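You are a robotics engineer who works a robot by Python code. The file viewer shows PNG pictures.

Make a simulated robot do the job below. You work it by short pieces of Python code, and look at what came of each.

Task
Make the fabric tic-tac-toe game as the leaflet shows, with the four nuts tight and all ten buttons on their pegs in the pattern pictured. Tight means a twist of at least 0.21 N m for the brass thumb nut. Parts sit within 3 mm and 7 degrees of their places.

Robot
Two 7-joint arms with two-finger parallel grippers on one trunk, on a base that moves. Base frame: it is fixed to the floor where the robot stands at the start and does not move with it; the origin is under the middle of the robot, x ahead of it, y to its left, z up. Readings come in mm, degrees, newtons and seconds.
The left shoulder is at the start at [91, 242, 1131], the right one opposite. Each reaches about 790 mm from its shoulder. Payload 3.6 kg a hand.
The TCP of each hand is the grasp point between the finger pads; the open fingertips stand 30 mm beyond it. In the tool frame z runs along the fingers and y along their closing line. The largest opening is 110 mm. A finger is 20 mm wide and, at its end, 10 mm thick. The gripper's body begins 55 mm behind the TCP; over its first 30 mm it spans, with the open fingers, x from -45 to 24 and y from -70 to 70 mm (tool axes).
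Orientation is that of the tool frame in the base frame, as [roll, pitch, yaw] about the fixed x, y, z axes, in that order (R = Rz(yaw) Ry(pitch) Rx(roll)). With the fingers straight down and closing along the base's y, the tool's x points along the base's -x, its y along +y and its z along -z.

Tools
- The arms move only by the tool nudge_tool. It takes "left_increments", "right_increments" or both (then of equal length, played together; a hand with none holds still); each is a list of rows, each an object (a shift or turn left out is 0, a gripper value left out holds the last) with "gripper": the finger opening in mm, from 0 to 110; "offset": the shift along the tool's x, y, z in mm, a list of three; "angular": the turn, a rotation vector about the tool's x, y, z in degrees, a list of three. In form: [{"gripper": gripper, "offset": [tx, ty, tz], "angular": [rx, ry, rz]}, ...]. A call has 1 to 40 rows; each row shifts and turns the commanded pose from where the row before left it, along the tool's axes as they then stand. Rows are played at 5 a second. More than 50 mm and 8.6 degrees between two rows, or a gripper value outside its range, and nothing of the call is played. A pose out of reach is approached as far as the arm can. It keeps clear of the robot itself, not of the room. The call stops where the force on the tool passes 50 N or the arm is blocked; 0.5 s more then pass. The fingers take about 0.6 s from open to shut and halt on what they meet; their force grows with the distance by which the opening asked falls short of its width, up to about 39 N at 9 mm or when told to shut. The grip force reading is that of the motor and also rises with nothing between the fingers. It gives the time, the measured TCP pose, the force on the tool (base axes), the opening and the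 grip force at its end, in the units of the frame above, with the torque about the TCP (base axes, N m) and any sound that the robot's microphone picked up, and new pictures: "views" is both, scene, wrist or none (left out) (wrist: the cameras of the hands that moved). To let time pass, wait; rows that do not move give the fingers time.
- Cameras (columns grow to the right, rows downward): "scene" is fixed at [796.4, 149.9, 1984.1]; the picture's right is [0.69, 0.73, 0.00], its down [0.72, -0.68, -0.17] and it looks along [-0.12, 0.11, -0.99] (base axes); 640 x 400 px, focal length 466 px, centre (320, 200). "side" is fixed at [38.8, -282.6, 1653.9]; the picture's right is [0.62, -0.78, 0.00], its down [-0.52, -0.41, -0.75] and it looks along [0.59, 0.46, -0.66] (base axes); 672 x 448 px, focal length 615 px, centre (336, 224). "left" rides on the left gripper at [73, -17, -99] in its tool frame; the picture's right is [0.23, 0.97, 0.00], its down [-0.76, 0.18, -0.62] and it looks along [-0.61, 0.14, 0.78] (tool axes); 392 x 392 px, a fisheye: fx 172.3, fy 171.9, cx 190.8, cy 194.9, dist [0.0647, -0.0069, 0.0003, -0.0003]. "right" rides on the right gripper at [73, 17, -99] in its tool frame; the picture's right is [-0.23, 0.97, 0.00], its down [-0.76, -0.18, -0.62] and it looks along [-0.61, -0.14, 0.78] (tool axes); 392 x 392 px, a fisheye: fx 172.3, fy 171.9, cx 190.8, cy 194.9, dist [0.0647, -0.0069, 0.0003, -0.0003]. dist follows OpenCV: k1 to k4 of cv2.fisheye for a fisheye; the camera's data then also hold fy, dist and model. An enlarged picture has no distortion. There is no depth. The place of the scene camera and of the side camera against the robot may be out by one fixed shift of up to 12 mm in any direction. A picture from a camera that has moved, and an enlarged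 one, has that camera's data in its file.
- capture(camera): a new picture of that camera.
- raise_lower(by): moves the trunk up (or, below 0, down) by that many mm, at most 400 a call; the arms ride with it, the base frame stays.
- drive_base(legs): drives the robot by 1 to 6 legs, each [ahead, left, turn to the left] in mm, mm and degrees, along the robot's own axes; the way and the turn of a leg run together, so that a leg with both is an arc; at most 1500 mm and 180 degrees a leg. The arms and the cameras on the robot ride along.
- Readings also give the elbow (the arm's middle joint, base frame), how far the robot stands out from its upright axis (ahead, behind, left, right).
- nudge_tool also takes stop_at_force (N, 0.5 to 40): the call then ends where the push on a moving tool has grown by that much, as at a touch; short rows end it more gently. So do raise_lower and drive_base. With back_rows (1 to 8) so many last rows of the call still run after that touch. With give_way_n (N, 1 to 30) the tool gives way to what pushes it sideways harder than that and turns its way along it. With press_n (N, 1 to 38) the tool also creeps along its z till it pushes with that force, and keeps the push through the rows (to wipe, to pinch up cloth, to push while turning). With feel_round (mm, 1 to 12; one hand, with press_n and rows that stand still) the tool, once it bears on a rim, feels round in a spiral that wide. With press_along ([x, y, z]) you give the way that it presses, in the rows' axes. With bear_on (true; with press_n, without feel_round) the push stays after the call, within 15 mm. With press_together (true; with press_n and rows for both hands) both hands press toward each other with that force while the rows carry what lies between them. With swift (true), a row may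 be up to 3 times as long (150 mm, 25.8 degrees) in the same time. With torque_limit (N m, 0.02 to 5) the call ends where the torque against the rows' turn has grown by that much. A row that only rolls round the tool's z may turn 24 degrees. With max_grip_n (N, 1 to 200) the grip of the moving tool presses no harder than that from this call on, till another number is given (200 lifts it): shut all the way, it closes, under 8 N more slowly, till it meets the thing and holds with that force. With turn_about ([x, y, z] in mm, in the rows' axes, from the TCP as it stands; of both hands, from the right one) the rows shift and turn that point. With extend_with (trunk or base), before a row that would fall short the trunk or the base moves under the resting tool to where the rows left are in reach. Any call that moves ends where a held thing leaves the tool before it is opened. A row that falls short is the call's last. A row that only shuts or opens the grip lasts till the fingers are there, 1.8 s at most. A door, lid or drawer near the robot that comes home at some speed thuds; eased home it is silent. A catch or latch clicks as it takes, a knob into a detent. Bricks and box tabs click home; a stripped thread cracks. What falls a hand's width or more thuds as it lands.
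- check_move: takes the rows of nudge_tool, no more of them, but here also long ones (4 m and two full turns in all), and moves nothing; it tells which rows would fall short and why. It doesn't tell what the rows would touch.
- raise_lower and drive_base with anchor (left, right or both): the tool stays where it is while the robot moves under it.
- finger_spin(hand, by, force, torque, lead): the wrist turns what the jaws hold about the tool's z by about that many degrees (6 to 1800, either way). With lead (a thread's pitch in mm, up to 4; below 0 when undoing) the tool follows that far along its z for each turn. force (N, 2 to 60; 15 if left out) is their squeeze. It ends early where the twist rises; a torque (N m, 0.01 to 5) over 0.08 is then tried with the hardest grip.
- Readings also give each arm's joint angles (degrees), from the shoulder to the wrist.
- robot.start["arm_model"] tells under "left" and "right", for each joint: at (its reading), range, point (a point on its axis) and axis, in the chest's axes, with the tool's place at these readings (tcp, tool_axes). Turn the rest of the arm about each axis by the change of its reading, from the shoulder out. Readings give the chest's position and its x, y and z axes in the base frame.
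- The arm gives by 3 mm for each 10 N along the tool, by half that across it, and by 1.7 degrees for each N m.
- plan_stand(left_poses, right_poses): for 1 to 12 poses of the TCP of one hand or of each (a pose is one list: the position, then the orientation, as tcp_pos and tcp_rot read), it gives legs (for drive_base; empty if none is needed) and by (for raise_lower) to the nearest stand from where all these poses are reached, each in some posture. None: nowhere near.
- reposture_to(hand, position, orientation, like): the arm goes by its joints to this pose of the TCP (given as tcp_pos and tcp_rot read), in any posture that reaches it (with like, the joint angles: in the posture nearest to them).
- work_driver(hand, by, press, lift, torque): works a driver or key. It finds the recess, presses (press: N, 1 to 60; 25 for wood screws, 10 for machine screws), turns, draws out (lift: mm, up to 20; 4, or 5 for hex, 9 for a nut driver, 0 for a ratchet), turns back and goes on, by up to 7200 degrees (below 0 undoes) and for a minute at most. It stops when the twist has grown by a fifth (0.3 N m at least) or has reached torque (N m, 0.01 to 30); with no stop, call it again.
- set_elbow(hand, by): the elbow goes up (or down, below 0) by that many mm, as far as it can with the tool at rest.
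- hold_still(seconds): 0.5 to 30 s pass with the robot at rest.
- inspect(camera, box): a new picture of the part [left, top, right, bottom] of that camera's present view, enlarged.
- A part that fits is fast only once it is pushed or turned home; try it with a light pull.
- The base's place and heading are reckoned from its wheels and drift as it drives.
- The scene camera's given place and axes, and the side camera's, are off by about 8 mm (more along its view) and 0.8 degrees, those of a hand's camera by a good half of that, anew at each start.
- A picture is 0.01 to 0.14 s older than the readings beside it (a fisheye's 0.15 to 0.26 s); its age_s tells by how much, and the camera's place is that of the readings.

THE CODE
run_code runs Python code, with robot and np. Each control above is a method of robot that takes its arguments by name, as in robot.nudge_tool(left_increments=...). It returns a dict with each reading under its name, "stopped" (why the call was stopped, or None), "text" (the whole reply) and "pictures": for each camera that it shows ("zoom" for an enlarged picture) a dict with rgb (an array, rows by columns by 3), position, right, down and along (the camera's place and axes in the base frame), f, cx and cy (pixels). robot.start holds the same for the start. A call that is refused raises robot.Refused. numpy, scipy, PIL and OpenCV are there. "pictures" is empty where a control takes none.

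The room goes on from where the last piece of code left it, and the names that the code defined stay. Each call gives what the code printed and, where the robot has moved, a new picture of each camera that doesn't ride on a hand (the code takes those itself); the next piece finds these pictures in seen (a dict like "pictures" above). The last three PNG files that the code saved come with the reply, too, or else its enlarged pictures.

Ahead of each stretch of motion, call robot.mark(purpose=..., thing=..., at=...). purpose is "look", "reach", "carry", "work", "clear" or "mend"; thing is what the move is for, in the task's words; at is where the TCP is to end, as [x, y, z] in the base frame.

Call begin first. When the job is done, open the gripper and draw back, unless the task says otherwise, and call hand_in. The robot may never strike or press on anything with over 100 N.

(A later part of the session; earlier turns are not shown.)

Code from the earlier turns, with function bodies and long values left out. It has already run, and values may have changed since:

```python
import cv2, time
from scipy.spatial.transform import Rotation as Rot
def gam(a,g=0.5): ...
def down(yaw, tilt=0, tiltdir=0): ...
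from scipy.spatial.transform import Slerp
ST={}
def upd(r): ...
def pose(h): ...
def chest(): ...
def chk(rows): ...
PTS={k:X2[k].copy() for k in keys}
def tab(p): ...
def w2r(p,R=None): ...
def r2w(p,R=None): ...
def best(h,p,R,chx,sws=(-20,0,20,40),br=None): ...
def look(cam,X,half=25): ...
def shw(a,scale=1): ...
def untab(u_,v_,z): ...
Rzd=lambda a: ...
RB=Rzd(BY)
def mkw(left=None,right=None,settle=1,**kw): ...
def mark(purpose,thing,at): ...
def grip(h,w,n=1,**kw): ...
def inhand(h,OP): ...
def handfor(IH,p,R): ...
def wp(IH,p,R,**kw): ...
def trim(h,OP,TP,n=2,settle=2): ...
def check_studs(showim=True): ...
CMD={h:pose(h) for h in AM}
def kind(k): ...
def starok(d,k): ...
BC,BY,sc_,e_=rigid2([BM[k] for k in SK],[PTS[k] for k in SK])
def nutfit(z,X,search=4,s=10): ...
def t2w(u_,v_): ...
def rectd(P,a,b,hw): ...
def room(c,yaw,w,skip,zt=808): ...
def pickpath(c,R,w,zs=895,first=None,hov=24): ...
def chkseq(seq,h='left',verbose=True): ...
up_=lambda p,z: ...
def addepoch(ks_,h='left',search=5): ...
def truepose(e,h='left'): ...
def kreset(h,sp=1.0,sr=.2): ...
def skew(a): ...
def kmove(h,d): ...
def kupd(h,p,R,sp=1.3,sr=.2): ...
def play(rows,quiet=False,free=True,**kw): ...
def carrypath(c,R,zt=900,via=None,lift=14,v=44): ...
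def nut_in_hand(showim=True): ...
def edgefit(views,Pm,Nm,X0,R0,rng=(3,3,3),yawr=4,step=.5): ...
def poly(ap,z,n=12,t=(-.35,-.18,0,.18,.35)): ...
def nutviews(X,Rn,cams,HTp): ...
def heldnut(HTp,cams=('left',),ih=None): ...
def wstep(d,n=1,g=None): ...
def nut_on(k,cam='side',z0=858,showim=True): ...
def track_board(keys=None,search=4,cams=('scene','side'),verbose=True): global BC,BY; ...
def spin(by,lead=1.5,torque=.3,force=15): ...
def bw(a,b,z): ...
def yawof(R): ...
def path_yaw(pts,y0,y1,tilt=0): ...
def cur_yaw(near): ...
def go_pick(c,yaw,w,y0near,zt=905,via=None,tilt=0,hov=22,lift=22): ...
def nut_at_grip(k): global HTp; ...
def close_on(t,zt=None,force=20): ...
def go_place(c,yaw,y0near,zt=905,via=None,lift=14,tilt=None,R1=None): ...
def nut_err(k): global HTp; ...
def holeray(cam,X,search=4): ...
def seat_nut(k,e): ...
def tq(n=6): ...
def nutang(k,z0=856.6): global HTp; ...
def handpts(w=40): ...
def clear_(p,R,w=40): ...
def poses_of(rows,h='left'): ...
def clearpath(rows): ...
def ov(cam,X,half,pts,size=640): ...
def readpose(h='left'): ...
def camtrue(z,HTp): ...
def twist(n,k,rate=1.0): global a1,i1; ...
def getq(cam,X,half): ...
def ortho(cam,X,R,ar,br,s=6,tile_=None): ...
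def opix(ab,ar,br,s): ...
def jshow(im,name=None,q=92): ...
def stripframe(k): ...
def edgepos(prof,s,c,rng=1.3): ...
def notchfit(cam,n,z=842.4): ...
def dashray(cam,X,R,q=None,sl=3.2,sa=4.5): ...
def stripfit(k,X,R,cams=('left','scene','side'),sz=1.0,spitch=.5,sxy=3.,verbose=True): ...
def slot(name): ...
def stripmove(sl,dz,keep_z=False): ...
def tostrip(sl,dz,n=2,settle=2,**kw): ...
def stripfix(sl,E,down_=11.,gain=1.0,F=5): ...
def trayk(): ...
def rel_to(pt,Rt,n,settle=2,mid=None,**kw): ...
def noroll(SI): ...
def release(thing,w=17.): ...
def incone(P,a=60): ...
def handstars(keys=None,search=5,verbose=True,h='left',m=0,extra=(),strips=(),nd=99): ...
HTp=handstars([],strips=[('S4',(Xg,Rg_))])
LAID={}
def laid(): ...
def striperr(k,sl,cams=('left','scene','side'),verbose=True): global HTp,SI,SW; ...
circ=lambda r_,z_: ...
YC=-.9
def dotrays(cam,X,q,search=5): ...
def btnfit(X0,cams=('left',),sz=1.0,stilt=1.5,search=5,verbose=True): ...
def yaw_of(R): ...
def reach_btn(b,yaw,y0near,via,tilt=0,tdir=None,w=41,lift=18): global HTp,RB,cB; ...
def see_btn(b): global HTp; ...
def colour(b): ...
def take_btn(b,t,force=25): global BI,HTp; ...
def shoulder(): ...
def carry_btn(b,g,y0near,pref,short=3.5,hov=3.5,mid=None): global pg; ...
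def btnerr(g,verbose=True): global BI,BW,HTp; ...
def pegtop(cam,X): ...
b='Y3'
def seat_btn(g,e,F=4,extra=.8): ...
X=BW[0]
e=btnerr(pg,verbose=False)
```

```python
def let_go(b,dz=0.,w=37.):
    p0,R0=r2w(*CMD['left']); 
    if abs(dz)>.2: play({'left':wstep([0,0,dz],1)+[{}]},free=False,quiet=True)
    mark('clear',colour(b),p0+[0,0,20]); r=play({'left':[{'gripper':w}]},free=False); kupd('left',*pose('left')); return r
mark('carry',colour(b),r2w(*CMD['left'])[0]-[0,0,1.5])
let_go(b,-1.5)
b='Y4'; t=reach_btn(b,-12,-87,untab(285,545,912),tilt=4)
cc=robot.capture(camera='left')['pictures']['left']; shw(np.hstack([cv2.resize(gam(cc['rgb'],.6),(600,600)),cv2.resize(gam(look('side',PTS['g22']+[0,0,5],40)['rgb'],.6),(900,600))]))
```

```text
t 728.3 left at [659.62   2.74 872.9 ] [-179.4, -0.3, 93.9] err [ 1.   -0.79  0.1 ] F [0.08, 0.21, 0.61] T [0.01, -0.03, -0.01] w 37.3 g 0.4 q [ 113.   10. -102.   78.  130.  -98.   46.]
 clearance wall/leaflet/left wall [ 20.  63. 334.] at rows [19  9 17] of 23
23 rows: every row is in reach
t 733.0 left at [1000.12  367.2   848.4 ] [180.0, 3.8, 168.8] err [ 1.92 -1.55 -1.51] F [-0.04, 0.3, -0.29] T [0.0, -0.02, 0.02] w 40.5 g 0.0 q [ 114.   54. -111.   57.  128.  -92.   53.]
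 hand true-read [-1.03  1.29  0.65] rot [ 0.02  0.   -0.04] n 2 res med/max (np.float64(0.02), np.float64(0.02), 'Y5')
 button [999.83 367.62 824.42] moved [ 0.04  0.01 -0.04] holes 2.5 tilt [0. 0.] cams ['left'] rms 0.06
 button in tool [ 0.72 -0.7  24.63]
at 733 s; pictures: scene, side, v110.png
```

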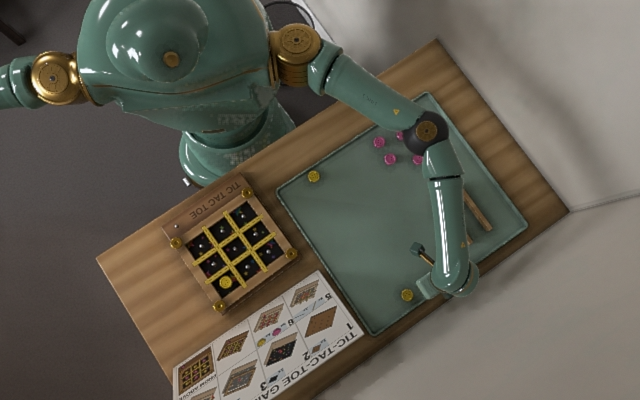

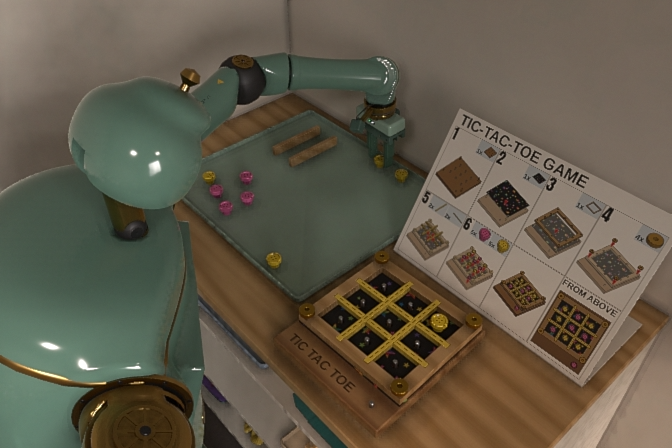

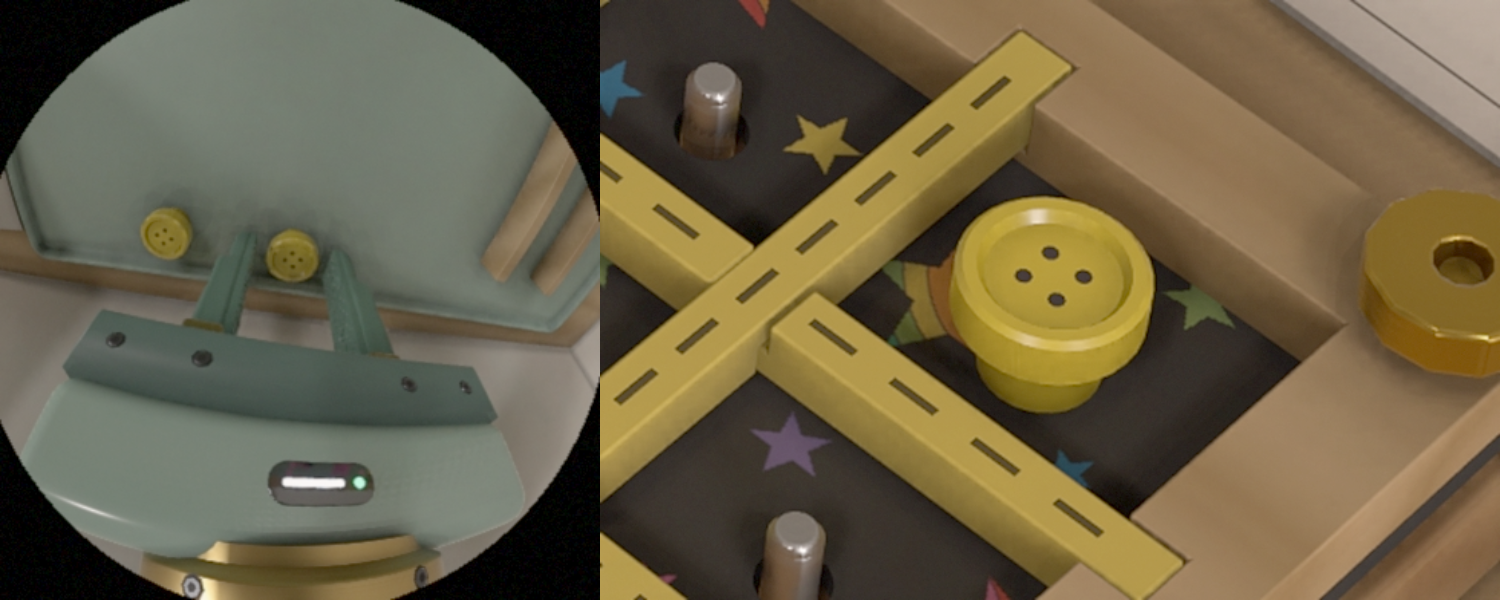

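```python
def clearpath(rows):
    C=np.array([clear_(*x) for x in poses_of(rows['left'])]); print(' clearance wall/leaflet/left wall',C.min(0).round(),'of',len(C)); assert C.min()>9,'too near'
def put_btn(b,g,t,y0near,pref,zup=0.,mid=None):
    w=take_btn(b,t-[0,0,zup])
    assert 24<w<29,'grip'
    e=carry_btn(b,g,y0near,pref,mid=mid)
    assert e is not None and e[2]>1 and np.linalg.norm(e[:2])<9,'hover'
    return seat_btn(g,e)
def btnshow():
    X=BW[0]; shw(np.hstack([cv2.resize(gam(look('left',X-[0,0,8],32)['rgb'],.6),(400,400)),cv2.resize(gam(look('side',X-[0,0,10],32)['rgb'],.6),(600,400))]))
e=put_btn(b,'g20',t,-12,-65,zup=.6); btnshow()
```

```text
t 734.7 left at [999.34 368.22 848.9 ] [179.9, 3.7, 168.8] err [ 0.23  0.26 -1.24] F [0.06, -0.07, 0.38] T [0.01, 0.0, 0.0] w 26.5 g 22.5 q [ 114.   55. -111.   57.  128.  -92.   53.]
 button [999.96 368.31 824.16] moved [ 0.17  0.7  -0.31] holes 1.8 tilt [0.1 0.1] cams ['left'] rms 0.05
 in hand [ 0.18 -1.14 24.43] w 26.5
 yaw -12 -> -66
 clearance wall/leaflet/left wall [ 19.  60. 334.] of 21
21 rows: every row is in reach
t 739.0 left at [673.18 130.41 887.1 ] [-179.7, 4.1, 114.8] err [-1.65 -0.05 -0.49] F [-0.14, -0.05, -0.07] T [-0.01, 0.0, 0.0] w 26.5 g 23.0 q [ 122.   34. -108.  111.  123.  -89.   71.]
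 button [673.41 129.03 862.75] moved [-0.34  0.58 -0.02] holes 37.8 tilt [-0. -0.] cams ['left'] rms 0.24
 slid in hand [ 0.67 -0.08 -0.02]  hub bottom - peg tip [-0.39  3.8   3.05]  holes off 0.2
t 741.6 left at [674.22 127.09 873.7 ] [-179.5, 3.9, 114.6] err [-0.65  0.46  1.31] F [-2.71, 0.11, 0.91] T [-0.01, 0.1, 0.0] w 26.5 g 22.5 q [ 120.   34. -108.  110.  121.  -88.   71.]
 button [674.27 125.41 849.34] moved [ 0.78 -0.21  0.4 ] holes 37.8 tilt [-0.1  0.2] cams ['left'] rms 0.2
 slid in hand [-0.52  0.63 -0.37]  hub bottom - peg tip [  0.41   0.16 -10.36]  holes off 0.2
at 742 s; pictures: scene, side, v111.png
```

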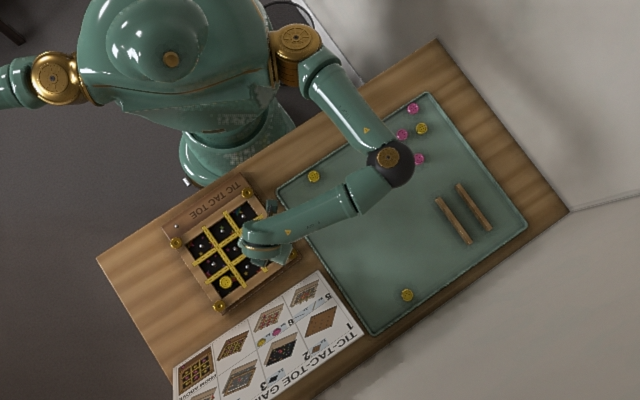

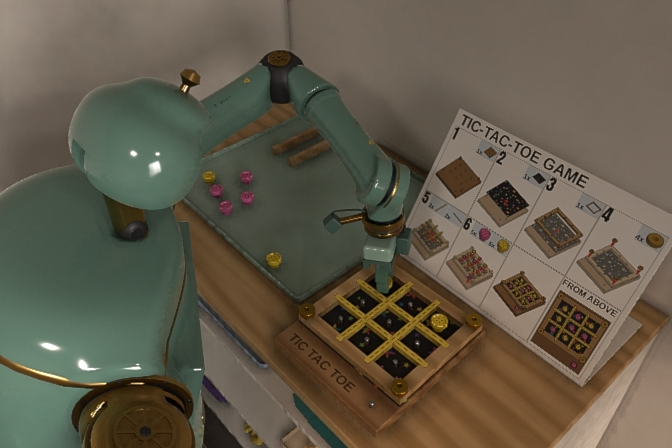

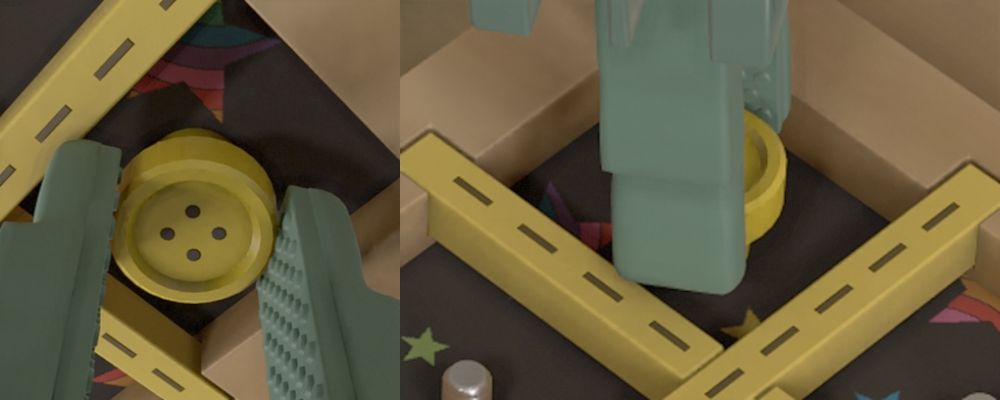

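```python
let_go(b)
b='Y5'; t=reach_btn(b,-12,-66,untab(300,545,912),tilt=4)
assert abs(t[1]-YC)<4 and abs(t[0])<5
e=put_btn(b,'g10',t,-12,-45,zup=1.0); btnshow()
```

```text
t 742.2 left at [675.59 125.37 872.4 ] [-179.9, 3.7, 114.7] err [ 0.75 -1.24  0.01] F [-1.15, -0.03, 1.49] T [-0.03, 0.01, 0.01] w 36.6 g 0.1 q [ 120.   33. -108.  110.  122.  -88.   71.]
 clearance wall/leaflet/left wall [ 24.  43. 405.] of 19
19 rows: every row is in reach
t 746.1 left at [984.18 300.29 849.8 ] [-179.7, 4.0, 168.7] err [ 0.99  1.1  -0.1 ] F [-0.21, 0.45, 0.23] T [0.01, 0.02, 0.02] w 41.4 g 0.0 q [ 114.   47. -113.   58.  129.  -90.   60.]
 hand true-read [-1.37  0.31  0.41] rot [ 0.  0. -0.] n 1 res med/max (np.float64(0.01), np.float64(0.01), 'Y5')
 button [984.71 298.05 824.54] moved [-0.02  0.02  0.08] holes 68.6 tilt [0.1 0. ] cams ['left'] rms 0.04
 button in tool [-0.61 -1.95 25.79]
t 747.6 left at [984.28 300.28 850.3 ] [179.8, 4.1, 169.1] err [1.02 1.63 0.19] F [0.16, 0.21, 1.5] T [0.01, 0.01, -0.01] w 26.5 g 22.2 q [ 114.   47. -113.   58.  128.  -90.   60.]
 button [985.99 299.13 824.05] moved [ 1.26  1.1  -0.41] holes 68.0 tilt [0.  0.1] cams ['left'] rms 0.07
 in hand [-1.03 -0.8  26.12] w 26.5
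 yaw -12 -> -42
 clearance wall/leaflet/left wall [ 24.  39. 405.] of 21
21 rows: every row is in reach
t 751.9 left at [618.57 135.92 888.7 ] [179.9, 4.0, 138.9] err [-0.89 -2.09 -0.48] F [-0.42, -0.04, -0.07] T [0.0, -0.04, 0.01] w 26.5 g 22.4 q [ 127.   29. -111.  120.  122.  -85.  106.]
 hand true-read [-0.72  1.59 -0.14] rot [-0.06 -0.04 -0.02] n 35 res med/max (np.float64(0.22), np.float64(0.57), 'S1:59')
 button [619.52 134.91 862.28] moved [ 0.05 -0.1  -0.29] holes 37.8 tilt [0.  0.5] cams ['left'] rms 0.38
 slid in hand [-0.08 -0.04  0.3 ]  hub bottom - peg tip [-0.88  2.8   2.58]  holes off 0.2
t 753.7 left at [619.74 134.   885.9 ] [179.9, 4.1, 138.9] err None F [1.1, -0.4, 1.6] T [-0.02, -0.03, 0.02] w 26.5 g 22.2 q [ 126.   29. -111.  119.  122.  -85.  106.]
  >> stopped in row 7 (left hand): the force on the tool changed by as much as was asked; the commanded pose now lies on the row's line, as far along as the tool got
 F [0.37, -0.14, 1.4]
 hand true-read [0.82 1.28 0.71] rot [-0.11 -0.05  0.02] n 34 res med/max (np.float64(0.19), np.float64(0.45), 'S4:-78')
 button [622.19 132.52 859.06] moved [-0.04  0.06  0.03] holes 37.9 tilt [0.  0.4] cams ['left'] rms 0.28
 slid in hand [ 0.06  0.02 -0.03]  hub bottom - peg tip [ 1.81  0.41 -0.64]  holes off 0.2
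at 754 s; pictures: scene, side, v112.png
```

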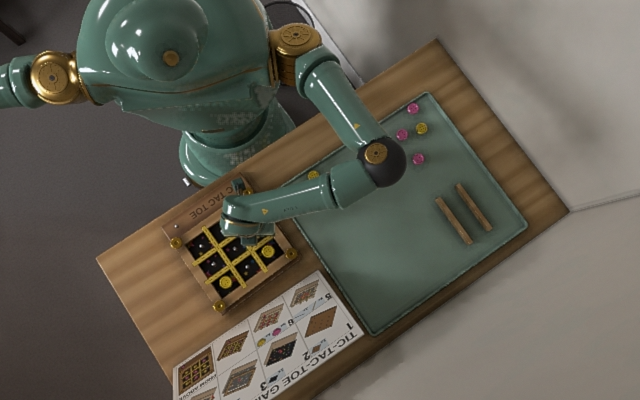

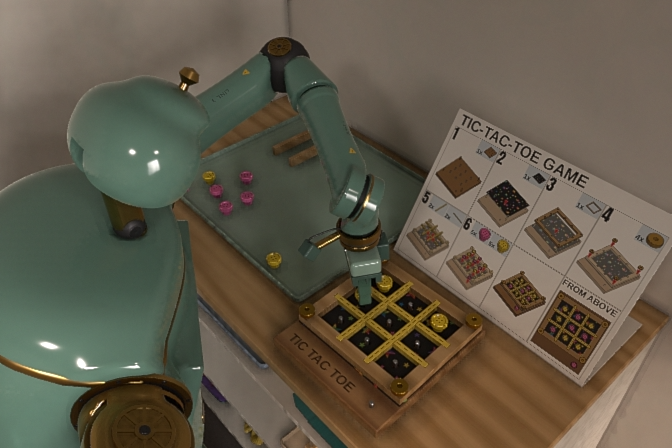

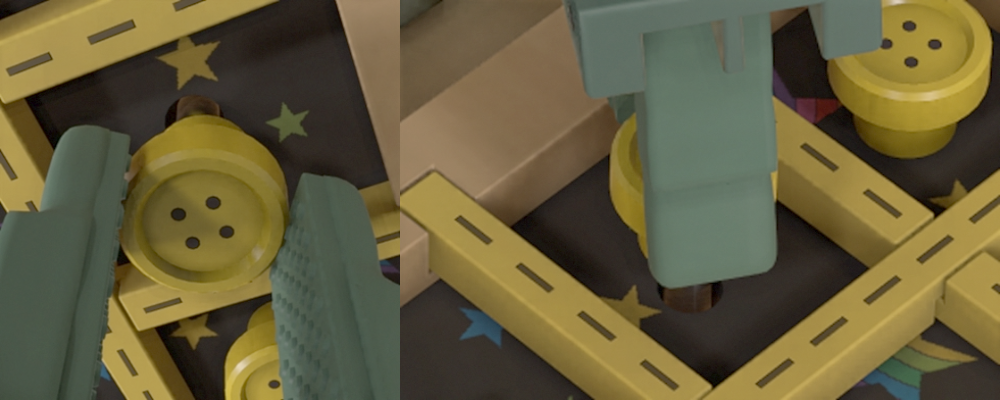

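```python
def relaid(verbose=True):
    track_board(cams=('scene','side'),verbose=verbose)
    for k_,sl_ in(('S1','far'),('S2','near'),('S3','right'),('S4','left')):
        Xs_,Rs_=slot(sl_); X0,R0=dict(laid())[k_]; X_,R_=stripfit(k_,X0,R0,cams=('scene','side'),sz=.15,spitch=.05,sxy=.6,verbose=False)
        if verbose: print(' ',k_,'vs slot',(Rs_.T@(X_-Xs_)).round(2),np.degrees(np.arctan2((Rs_.T@R_)[1,0],1)).round(2),np.degrees(R_[2,0]).round(2))
        LAID[k_]=(Rzd(BY).T@(X_-bw(0,0,0)),Rzd(BY).T@R_)
relaid(); e=btnerr(pg)
```

```text
board [612.22  70.57] -7.34 moved [4.51 7.39] -1.17 n 12 res 0.1
  S1 vs slot [ 0.13 -0.5   0.12] 0.02 0.01
  S2 vs slot [ 0.06 -0.18  0.16] -0.15 0.02
  S3 vs slot [0.2  0.02 0.13] -0.15 -0.01
  S4 vs slot [0.3  0.19 0.14] -0.17 -0.01
 button [622.19 132.67 859.63] moved [-0.01  0.01  0.02] holes 37.9 tilt [0.2 0.4] cams ['left'] rms 0.31
 slid in hand [ 0.01 -0.   -0.02]  hub bottom - peg tip [ 1.79  0.6  -0.07]  holes off 0.2
at 754 s; pictures: 4175_zoom.png, 4176_zoom.png, 4177_zoom.png
```

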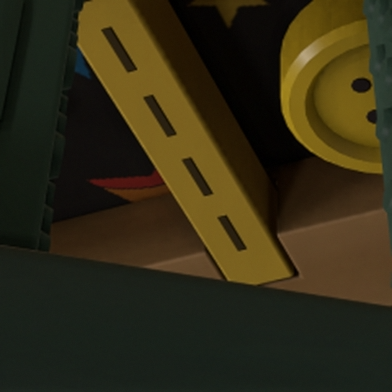

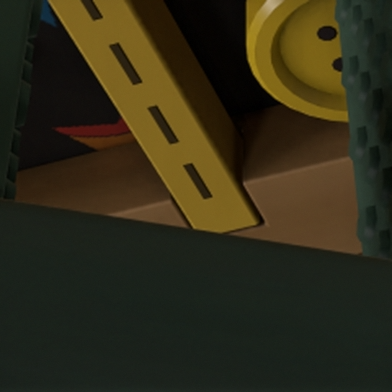

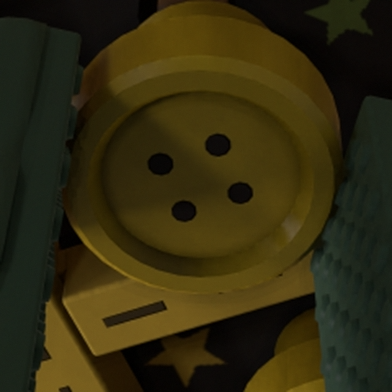

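```python
e=seat_btn(pg,e*[.65,.8,1]); btnshow()
```

```text
t 757.0 left at [619.96 135.3  874.2 ] [179.9, 4.0, 138.9] err None F [-1.64, -1.71, 1.97] T [0.01, 0.05, -0.01] w 26.5 g 22.2 q [ 125.   29. -112.  119.  120.  -84.  106.]
  >> stopped in row 11 (left hand): the force on the tool changed by as much as was asked; the commanded pose now lies on the row's line, as far along as the tool got
 F [-0.79, 0.23, 1.23]
 button [620.79 132.3  848.27] moved [-0.05 -0.3  -0.14] holes 37.8 tilt [0.2 0.4] cams ['left'] rms 0.33
 slid in hand [-0.16 -0.26  0.15]  hub bottom - peg tip [  0.39   0.23 -11.43]  holes off 0.1
at 758 s; pictures: scene, side, v113.png
```

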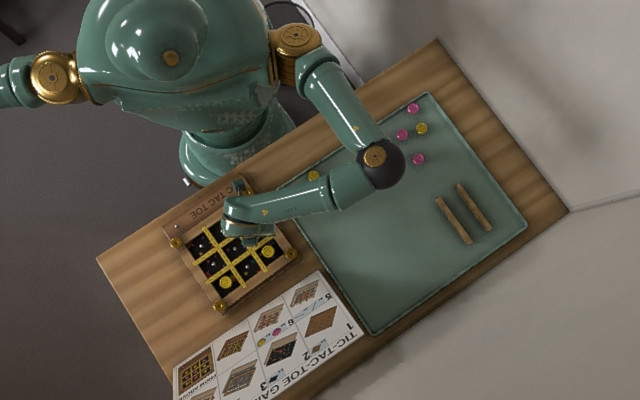

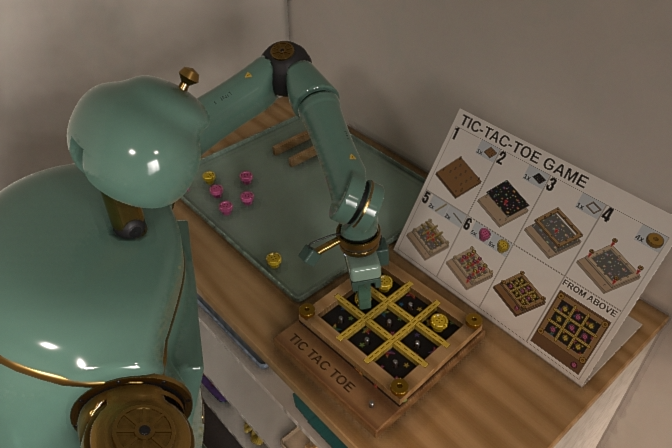

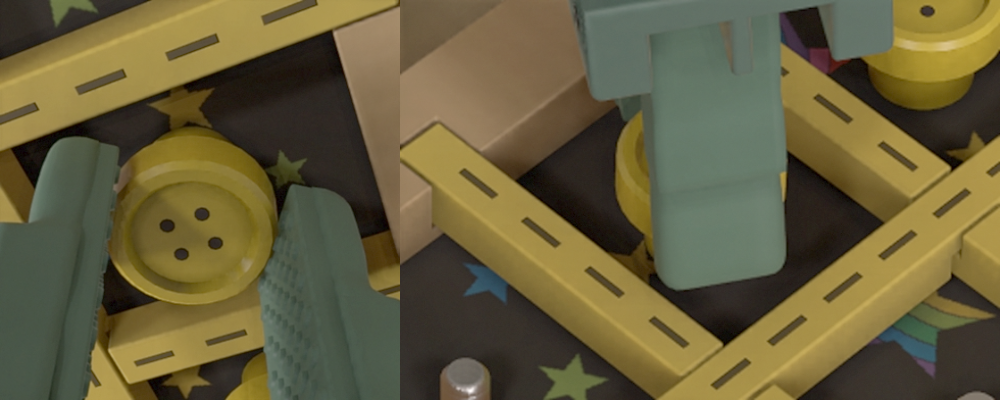

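```python
let_go(b)
r=play({'left':wstep([0,0,4],1)+wstep([0,0,14],1)},free=False,quiet=True)
r=upd(robot.raise_lower(by=90)); print(r['stopped'],r['left_tcp_pos'],r['left_tcp_rot'],r['left_joint angles'],r['right_tcp_pos'],r['trunk travel left (down, up)'])
for h in('left','right'): CMD[h]=pose(h); kreset(h)
print('shoulder',shoulder()); ch=chest()
for b_ in ['Y2','Y1','P1','P2','P3','P4','P5']:
    bb=best('left',*w2r(up_(PTS[b_],850),down(-40)),ch); print(b_,'none' if bb is None else (round(bb[0]),bb[1],bb[2][1].round()))
for g in ['g01','g02','g21','g11','g12','g00','gx']:
    bb=[best('left',*w2r(up_(PTS[g],z_),down(-50)),ch) for z_ in(870,916)]; print(g,['none' if x is None else (round(x[0]),x[1],x[2][1].round()) for x in bb])
relaid()
```

```text
t 758.2 left at [620.06 135.2  874.2 ] [179.9, 3.8, 139.0] err [ 0.1 -0.1  0. ] F [0.11, 0.56, 0.65] T [0.01, -0.03, -0.01] w 36.5 g 0.1 q [ 125.   29. -112.  119.  120.  -84.  106.]
None [621.1, 144.3, 980.4] [179.9, 4.4, 138.9] [122.8, 26.7, -114.7, 111.4, 123.9, -81.9, 97.7] [223.4, -315.2, 1110.1] [-275.0, 488.0]
shoulder [ 409.36  476.5  1157.92]
Y2 (6, 4, array([  35.,   59.,  -46.,  138.,  103., -124.,  104.]))
Y1 (26, 4, array([ -38.,   47.,   51.,  118.,  105., -121.,   32.]))
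P1 (19, 4, array([ -45.,   37.,   58.,  125.,  105., -122.,   28.]))
P2 (17, 4, array([ -37.,   48.,   45.,  127.,  104., -122.,   43.]))
P3 (9, 4, array([ -33.,   51.,   35.,  135.,  103., -124.,   58.]))
P4 (19, 4, array([ -22.,   57.,   27.,  125.,  105., -122.,   56.]))
P5 (32, 4, array([ -22.,   58.,   33.,  112.,  105., -120.,   41.]))
g01 [(38, 2, array([ 91.,  15., -97.,  98., 110., -99., 102.])), (39, 2, array([  95.,   16.,  -94.,  100.,  117., -104.,  105.]))]
g02 [(27, 2, array([ 91.,   4., -97.,  82., 112., -98.,  96.])), (28, 2, array([  95.,    5.,  -94.,   84.,  118., -103.,   99.]))]
g21 [(41, 2, array([ 90.,  18., -94.,  81., 112., -98.,  81.])), (42, 2, array([  95.,   19.,  -92.,   83.,  118., -103.,   84.]))]
g11 [(40, 2, array([ 91.,  17., -96.,  90., 111., -98.,  91.])), (41, 2, array([  95.,   18.,  -93.,   93.,  118., -104.,   95.]))]
g12 [(28, 2, array([ 91.,   5., -95.,  73., 113., -98.,  86.])), (29, 2, array([  95.,    6.,  -93.,   76.,  119., -103.,   89.]))]
g00 [(32, 4, array([  72.,   25.,  -78.,  112.,  109., -122.,  112.])), (30, 4, array([  77.,   25.,  -75.,  114.,  119., -129.,  118.]))]
gx [(18, 2, array([  78.,   -5.,  -84.,   83.,  106., -117.,  112.])), (18, 2, array([  95.,   -5.,  -94.,   86.,  118., -103.,  110.]))]
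 board [612.22  70.57] -7.34 moved [4.51 7.39] -1.16 n 12 res 0.1
  S1 vs slot [ 0.13 -0.5   0.12] 0.01 0.02
  S2 vs slot [ 0.06 -0.18  0.16] -0.15 0.02
  S3 vs slot [0.2  0.01 0.13] -0.15 -0.02
  S4 vs slot [0.3  0.19 0.13] -0.18 -0.01
at 761 s; pictures: scene, side, 4329_zoom.png, 4330_zoom.png, 4331_zoom.png
```

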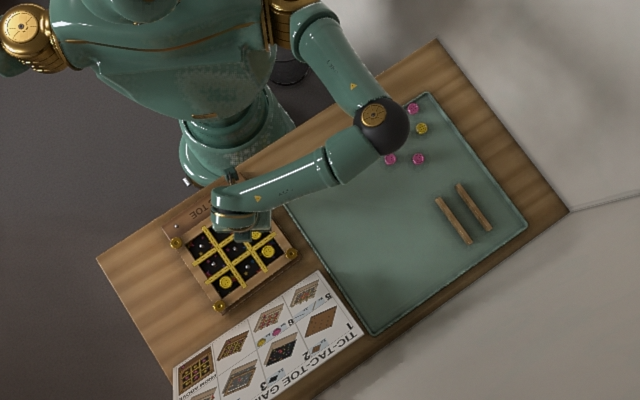

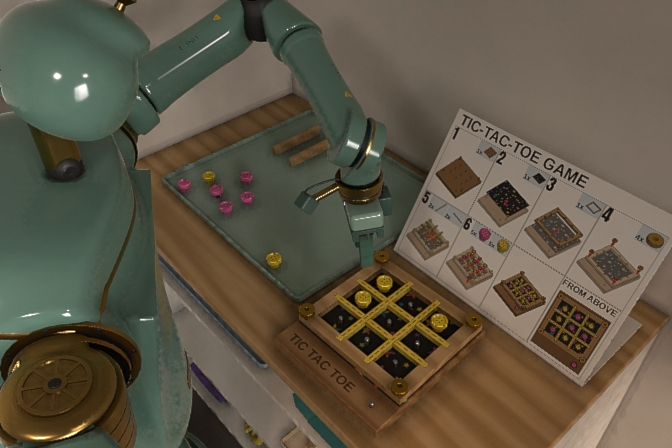

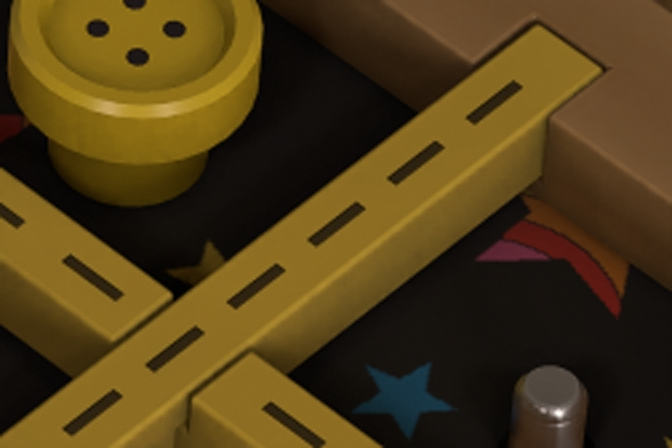

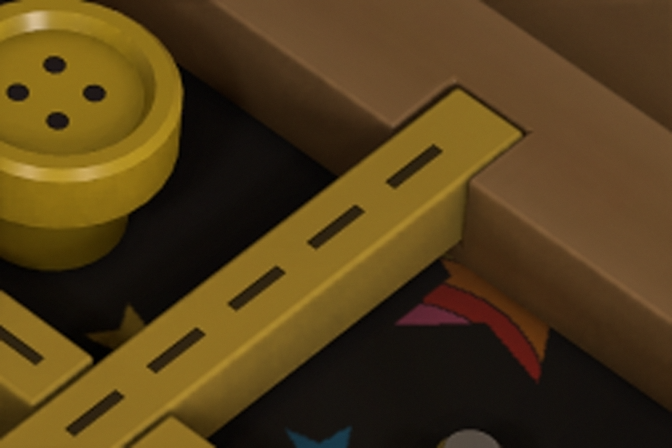

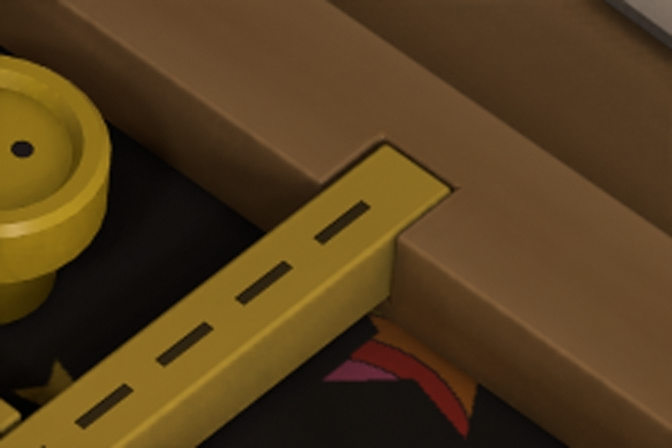

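```python
def radial(P):
    d=np.array(P,float)-shoulder(); d[2]=0; return d/np.linalg.norm(d)
def reach_btn(b,yaw,y0near,via,w=41,lift=18,out=0):
    global HTp,cB,RB
    RB=down(yaw); cB=PTS[b]-RB@np.array([0,YC,25.9]); p0,R0=r2w(*CMD['left']); y0=cur_yaw(y0near)
    Rm=Slerp([0,1],Rot.from_matrix([Rzd(yaw-y0)@R0,RB])); Rf=lambda f: Rzd((y0-yaw)*(1-f))@Rm([f]).as_matrix()[0]
    W=[] if p0[2]>930 else [dict(p=p0+[0,0,lift],R=Rf(0),v=14,r=0),dict(p=up_(p0,max(908,p0[2]+lift+14)),R=Rf(.05),r=22)]
    W+=[dict(p=np.array(via,float),R=Rf(.55),g=w,r=140),dict(p=up_(cB,895)+out*radial(cB),R=Rf(.98),r=24),dict(p=cB+[0,0,14],R=RB,v=20,r=0),dict(p=cB,v=8)]
    rows=mkw(left=W,settle=3,wmax=8.2); clearpath(rows); mark('reach',colour(b),cB)
    assert chk(rows)
    r=play(rows); t=see_btn(b); assert abs(t[1]-YC)<5 and abs(t[0])<6 and abs(t[2]-25.9)<4
    return t
BIAS=np.array([.7,0,0])
def put_btn(b,g,t,y0near,pref,zup=.5,mid=None):
    w=take_btn(b,t-[0,0,zup])
    assert 24<w<29,'grip'
    e=carry_btn(b,g,y0near,pref,mid=mid)
    assert e is not None and e[2]>1 and np.linalg.norm(e[:2])<9,'hover'
    return seat_btn(g,e+BIAS)
b='Y2'; t=reach_btn(b,-55,-42,up_(PTS[b]+[45,-70,0],935),out=10)
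print('elbow',tab(r2w(np.array(ST['left_elbow']))))
e=put_btn(b,'g01',t,-55,-45); btnshow()
```

```text
clearance wall/leaflet/left wall [319. 158. 425.] of 14
14 rows: every row is in reach
t 763.7 left at [611.15 339.8  852.3 ] [-179.7, -0.3, 126.1] err [-1.12  1.9   1.82] F [0.18, 0.16, 0.04] T [0.01, -0.02, -0.02] w 40.5 g 0.2 q [ 106.   63. -125.  138.   92.  -81.   84.]
 hand true-read [-0.35  0.66  0.41] rot [0. 0. 0.] n 1 res med/max (np.float64(0.0), np.float64(0.0), 'Y2')
 button [611.57 337.23 824.41] moved [ 0.07 -0.13 -0.17] holes 23.5 tilt [-0.1 -0.2] cams ['left'] rms 0.08
 button in tool [-3.24 -1.07 28.29]
elbow [ 185.31  830.44 1157.2 ]
t 765.2 left at [612.88 336.16 852.1 ] [-179.7, -0.3, 126.1] err [-0.   -0.51  2.59] F [-0.02, -0.02, -0.08] T [-0.04, -0.01, 0.0] w 26.4 g 23.1 q [ 106.   62. -125.  138.   92.  -81.   83.]
 button [609.71 336.41 824.35] moved [-1.79 -0.96 -0.23] holes 23.8 tilt [ 0.1 -0.1] cams ['left'] rms 0.1
 in hand [ 0.43 -0.93 26.69] w 26.4
 yaw -55 -> -41
 clearance wall/leaflet/left wall [345. 161. 426.] of 17
17 rows: every row is in reach
t 768.7 left at [560.76  81.39 891.4 ] [-179.3, -0.3, 139.7] err [-0.65  0.15  1.52] F [0.0, -0.06, -0.16] T [0.02, -0.02, 0.05] w 26.4 g 22.7 q [ 107.   13. -112.  100.  117.  -80.  104.]
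 button [558.84  81.   865.56] moved [0.31 0.11 0.64] holes 37.4 tilt [0.3 0.5] cams ['left'] rms 0.43
 slid in hand [-0.16  0.28 -0.64]  hub bottom - peg tip [-0.12  3.55  5.86]  holes off -0.3
t 771.9 left at [561.39  77.97 874.3 ] [-179.4, -0.3, 139.7] err None F [-1.0, 0.5, 1.4] T [0.06, 0.02, 0.0] w 26.4 g 22.9 q [ 105.   12. -113.   99.  115.  -79.  103.]
  >> stopped in row 13 (left hand): the force on the tool changed by as much as was asked; the commanded pose now lies on the row's line, as far along as the tool got
 F [-0.71, 1.2, 1.67]
 button [558.96  77.54 848.87] moved [-0.38 -0.19 -0.25] holes 37.3 tilt [0.2 0.5] cams ['left'] rms 0.36
 slid in hand [ 0.15 -0.39  0.25]  hub bottom - peg tip [  0.02   0.07 -10.83]  holes off -0.4
at 772 s; pictures: scene, side, v114.png
```

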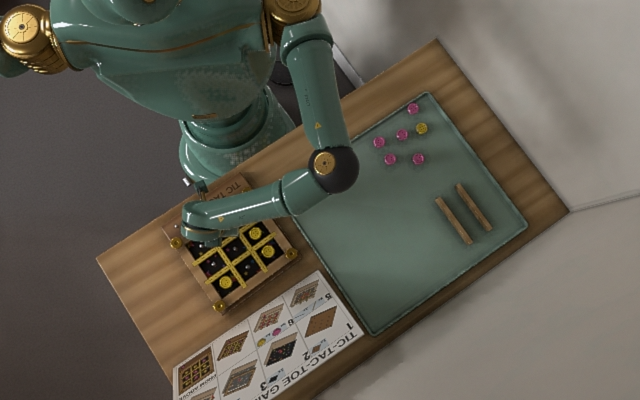

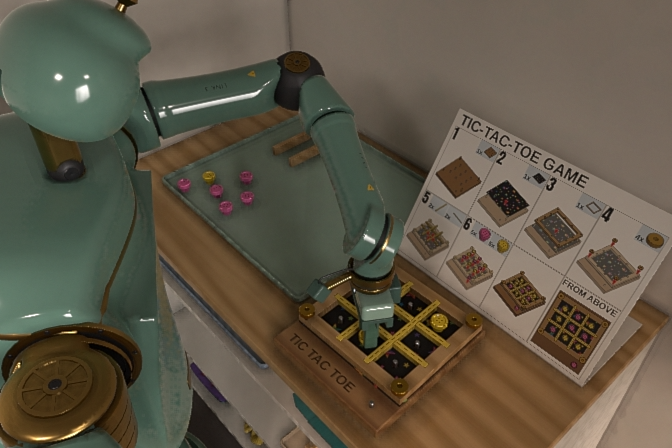

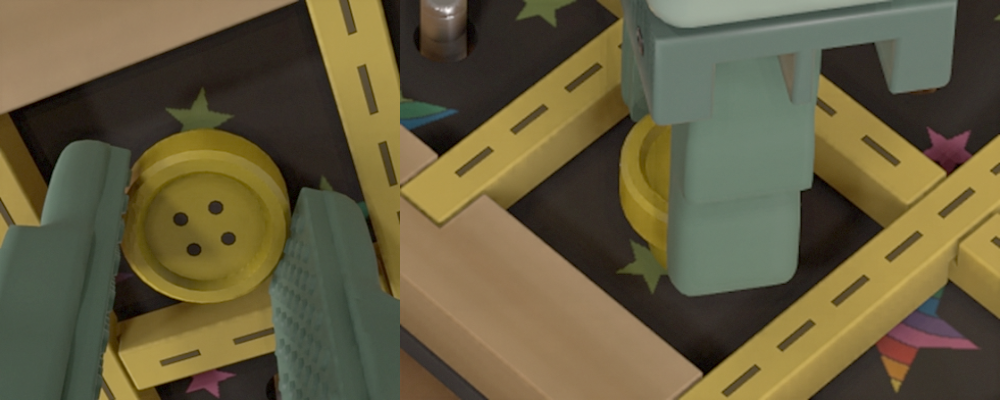

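```python
let_go(b)
b='Y1'; t=reach_btn(b,-60,-41,untab(270,620,912),out=6)
print('elbow',tab(r2w(np.array(ST['left_elbow'])))); relaid(False)
e=put_btn(b,'g02',t,-60,-50,mid=untab(255,660,916)); btnshow()
```

```text
t 773.1 left at [561.58  77.47 873.8 ] [-179.4, -0.3, 139.7] err [ 0.2 -0.5 -0.5] F [-0.35, 0.22, 0.34] T [0.02, -0.02, 0.0] w 37.7 g 0.0 q [ 105.   12. -113.   98.  115.  -79.  103.]
 clearance wall/leaflet/left wall [252. 114. 113.] of 24
24 rows: every row is in reach
t 778.0 left at [713.41 628.75 851.5 ] [-179.7, 0.1, 121.2] err [ 0.5  -0.97  1.14] F [0.3, 0.15, 0.09] T [0.01, -0.03, 0.0] w 40.3 g 0.0 q [ 120.  123. -123.  118.  103.  -98.    7.]
 hand true-read [-1.37  1.85 -0.41] rot [ 0.01  0.   -0.  ] n 2 res med/max (np.float64(0.01), np.float64(0.01), 'P1')
 button [712.09 629.32 824.69] moved [-0.06  0.03  0.23] holes 29.0 tilt [-0.1 -0.2] cams ['left'] rms 0.06
 button in tool [-1.09 -0.46 26.4 ]
elbow [ -78.45  975.79 1092.4 ]
t 779.4 left at [713.22 628.96 852.  ] [-179.8, 0.1, 121.0] err [ 0.14 -0.42  1.31] F [0.05, 0.11, 0.56] T [-0.01, -0.02, 0.0] w 26.2 g 22.1 q [ 120.  123. -123.  118.  103.  -98.    6.]
 button [712.1  628.49 823.64] moved [-0.05 -0.8  -0.83] holes 29.1 tilt [ 0.1 -0.2] cams ['left'] rms 0.21
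 in hand [-1.02 -0.74 26.84] w 26.2
 yaw -60 -> -52
 clearance wall/leaflet/left wall [259. 123. 115.] of 26
26 rows: every row is in reach
t 784.7 left at [553.21  19.81 890.8 ] [-179.4, 0.0, 129.6] err [ 0.64 -0.71  0.77] F [-0.21, -0.06, 0.22] T [0.0, 0.03, -0.02] w 26.2 g 21.9 q [ 103.    3. -109.   85.  120.  -84.   90.]
 button [552.84  18.84 862.89] moved [-0.19 -0.46 -0.43] holes 37.7 tilt [0.1 0.7] cams ['left'] rms 0.23
 slid in hand [-0.25 -0.43  0.44]  hub bottom - peg tip [1.73 2.83 3.19]  holes off 0.1
t 787.3 left at [550.47  17.37 875.9 ] [-179.4, 0.1, 129.6] err [ 0.09 -0.17  0.89] F [0.62, -1.39, 0.55] T [-0.04, -0.05, 0.0] w 26.2 g 22.1 q [ 102.    2. -109.   84.  118.  -83.   90.]
 button [550.69  16.54 848.46] moved [ 0.05  0.25 -0.1 ] holes 37.9 tilt [-0.3  0.4] cams ['left'] rms 0.13
 slid in hand [0.16 0.2  0.09]  hub bottom - peg tip [ -0.29   0.38 -11.24]  holes off 0.2
at 787 s; pictures: scene, side, v115.png
```

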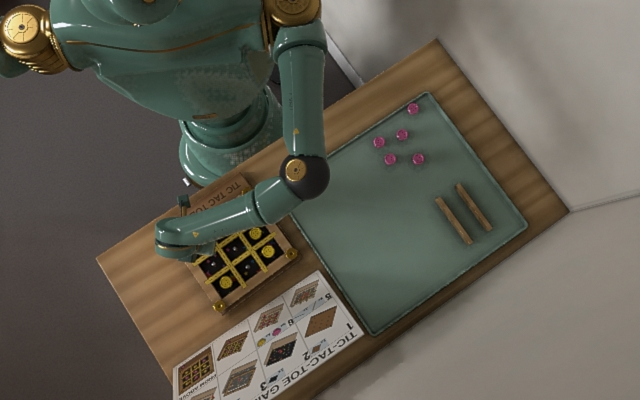

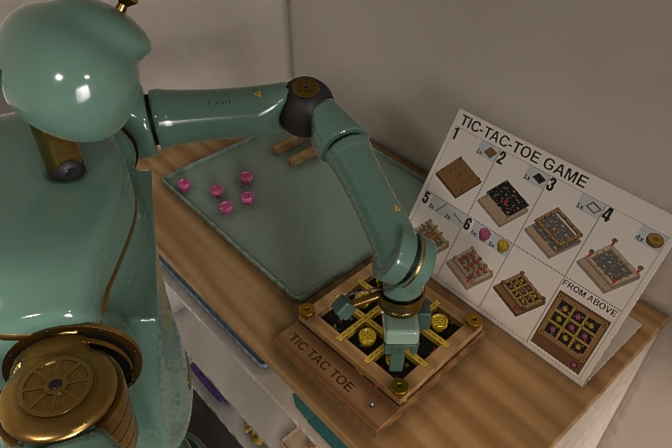

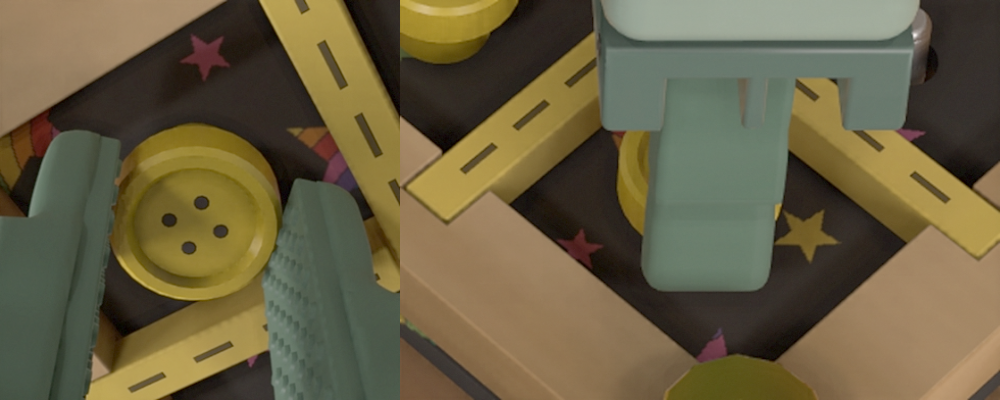

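```python
let_go(b); BIAS=np.array([.5,.15,0])
b='P4'; t=reach_btn(b,-42,-52,untab(250,540,912),out=8)
print('elbow',tab(r2w(np.array(ST['left_elbow'])))); relaid(False)
e=put_btn(b,'g21',t,-42,-20,mid=untab(262,640,916)); btnshow()
```

```text
t 787.9 left at [549.68  18.08 874.3 ] [-179.4, 0.1, 129.6] err [-0.71  0.53 -0.71] F [-0.35, -0.48, 0.4] T [0.01, 0.03, 0.0] w 36.6 g 0.0 q [ 102.    2. -110.   84.  118.  -83.   90.]
 clearance wall/leaflet/left wall [264. 113. 237.] of 22
22 rows: every row is in reach
t 792.4 left at [715.45 511.9  850.7 ] [-179.6, 0.2, 138.7] err [ 1.29 -0.02  0.35] F [0.07, -0.14, -0.06] T [0.02, 0.0, -0.02] w 40.4 g 0.1 q [ 111.  102. -124.  125.  100.  -86.   46.]
 button [713.48 511.29 824.69] moved [-0.07  0.02  0.24] holes 4.2 tilt [0.1 0.2] cams ['left'] rms 0.04
 button in tool [ 0.18 -2.27 26.01]
elbow [  28.71  963.96 1129.  ]
t 793.7 left at [714.57 513.01 850.1 ] [-179.8, 0.2, 139.1] err [ 0.65  1.89 -0.18] F [0.3, -0.27, 0.02] T [0.0, -0.01, 0.01] w 27.1 g 22.3 q [ 111.  102. -123.  126.  100.  -86.   47.]
 button [714.35 510.76 825.42] moved [ 0.8  -0.51  0.98] holes 4.2 tilt [-0.2  0.2] cams ['left'] rms 0.25
 in hand [-0.25 -1.1  25.08] w 27.1
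 yaw -42 -> -9
 clearance wall/leaflet/left wall [261. 107. 239.] of 21
21 rows: every row is in reach
t 798.0 left at [665.66  69.64 888.6 ] [-179.9, 0.3, 172.5] err [-0.93  1.34  0.32] F [0.02, -0.14, -0.45] T [-0.01, 0.03, 0.01] w 27.1 g 23.1 q [ 104.   17. -110.   84.  120.  -84.  118.]
 button [664.68  68.49 863.97] moved [-0.01  0.42 -0.07] holes 37.7 tilt [0.3 0.1] cams ['left', 'side'] rms 0.25
 slid in hand [0.07 0.41 0.07]  hub bottom - peg tip [-1.3   4.84  4.27]  holes off 0.0
t 800.8 left at [666.23  62.93 873.  ] [180.0, 0.2, 172.5] err None F [-1.0, 1.4, 1.7] T [0.02, 0.0, -0.01] w 27.1 g 22.7 q [ 102.   16. -111.   81.  119.  -84.  117.]
  >> stopped in row 11 (left hand): the force on the tool changed by as much as was asked; the commanded pose now lies on the row's line, as far along as the tool got
 F [-0.7, 1.31, 1.35]
 button [666.19  63.13 848.41] moved [ 0.23 -0.19 -0.01] holes 37.8 tilt [0.4 0.2] cams ['left', 'side'] rms 0.34
 slid in hand [-0.26 -0.15  0.01]  hub bottom - peg tip [  0.2   -0.5  -11.29]  holes off 0.1
at 801 s; pictures: scene, side, v116.png
```

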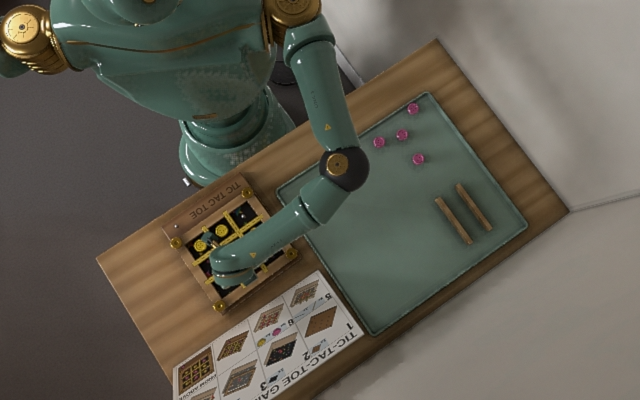

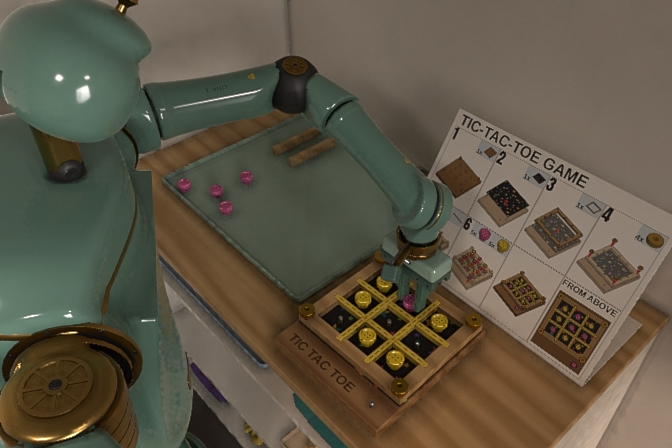

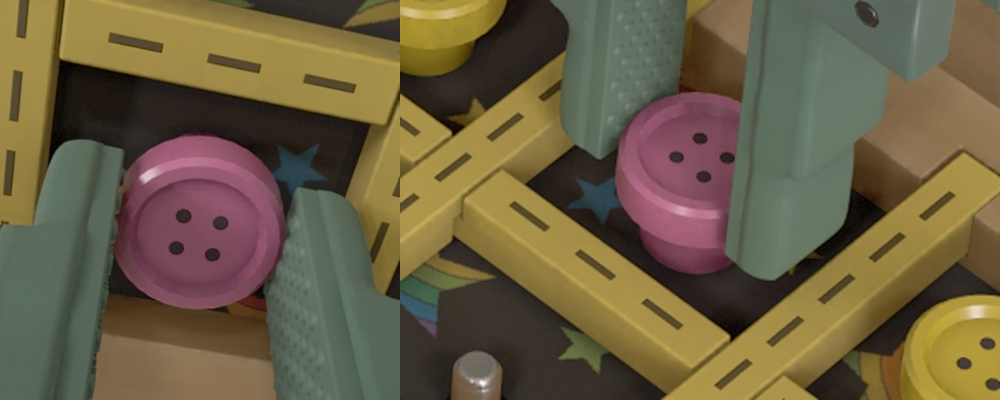

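```python
let_go(b); BIAS=np.array([.5,0,0])
b='P5'; t=reach_btn(b,-35,-9,untab(280,560,912),out=0)
print('elbow',tab(r2w(np.array(ST['left_elbow'])))); relaid(False)
e=put_btn(b,'g12',t,-35,-20,mid=untab(270,640,916)); btnshow()
```

```text
t 801.9 left at [667.93  62.8  873.  ] [180.0, 0.2, 172.5] err [ 1.7 -0.1  0. ] F [-0.12, 0.46, 0.75] T [0.0, -0.02, 0.0] w 36.7 g 0.1 q [ 102.   16. -111.   81.  119.  -84.  117.]
 clearance wall/leaflet/left wall [246.  91. 176.] of 22
22 rows: every row is in reach
t 806.6 left at [765.85 565.37 851.4 ] [179.9, 0.1, 146.0] err [1.49 0.45 1.05] F [0.21, 0.04, -0.79] T [0.02, 0.01, 0.0] w 40.7 g 0.0 q [ 107.  103. -117.  113.  105.  -85.   38.]
 button [763.73 564.27 824.75] moved [-0.11  0.06  0.3 ] holes 11.2 tilt [ 0.  -0.1] cams ['left'] rms 0.14
 button in tool [-0.71 -2.57 26.66]
elbow [  18.95  965.05 1136.9 ]
t 808.2 left at [764.73 564.39 851.2 ] [179.9, 0.0, 146.0] err [0.47 0.35 0.65] F [0.28, 0.04, -0.04] T [0.01, 0.0, 0.03] w 26.7 g 23.5 q [ 107.  103. -117.  113.  105.  -85.   38.]
 button [765.45 561.93 824.65] moved [ 1.62 -2.28  0.2 ] holes 11.3 tilt [-0.1  0.3] cams ['left'] rms 0.09
 in hand [-0.19 -0.96 26.68] w 26.7
 yaw -35 -> -9
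 clearance wall/leaflet/left wall [252. 112. 177.] of 24
24 rows: every row is in reach
t 813.1 left at [604.43  14.57 891.8 ] [179.9, 0.3, 172.3] err [-1.31  1.31  1.92] F [-0.16, -0.29, -0.74] T [-0.02, -0.03, 0.0] w 26.7 g 22.6 q [ 102.    5. -108.   77.  122.  -88.  125.]
 button [603.56  13.93 864.24] moved [0.22 0.21 0.12] holes 37.6 tilt [0.2 0.2] cams ['left', 'side'] rms 0.37
 slid in hand [-0.18  0.24 -0.12]  hub bottom - peg tip [-1.04  4.84  4.54]  holes off -0.2
t 815.9 left at [605.03   9.55 875.9 ] [179.9, 0.2, 172.3] err [-0.86  0.81  2.12] F [-0.96, 1.29, 1.63] T [0.03, 0.03, -0.01] w 26.7 g 22.5 q [ 100.    4. -108.   74.  120.  -87.  123.]
 button [604.61   8.62 848.4 ] moved [-0.04  0.03 -0.26] holes 37.6 tilt [0.3 0.1] cams ['left', 'side'] rms 0.24
 slid in hand [0.04 0.02 0.26]  hub bottom - peg tip [  0.04  -0.45 -11.3 ]  holes off -0.1
at 816 s; pictures: scene, side, v117.png
```

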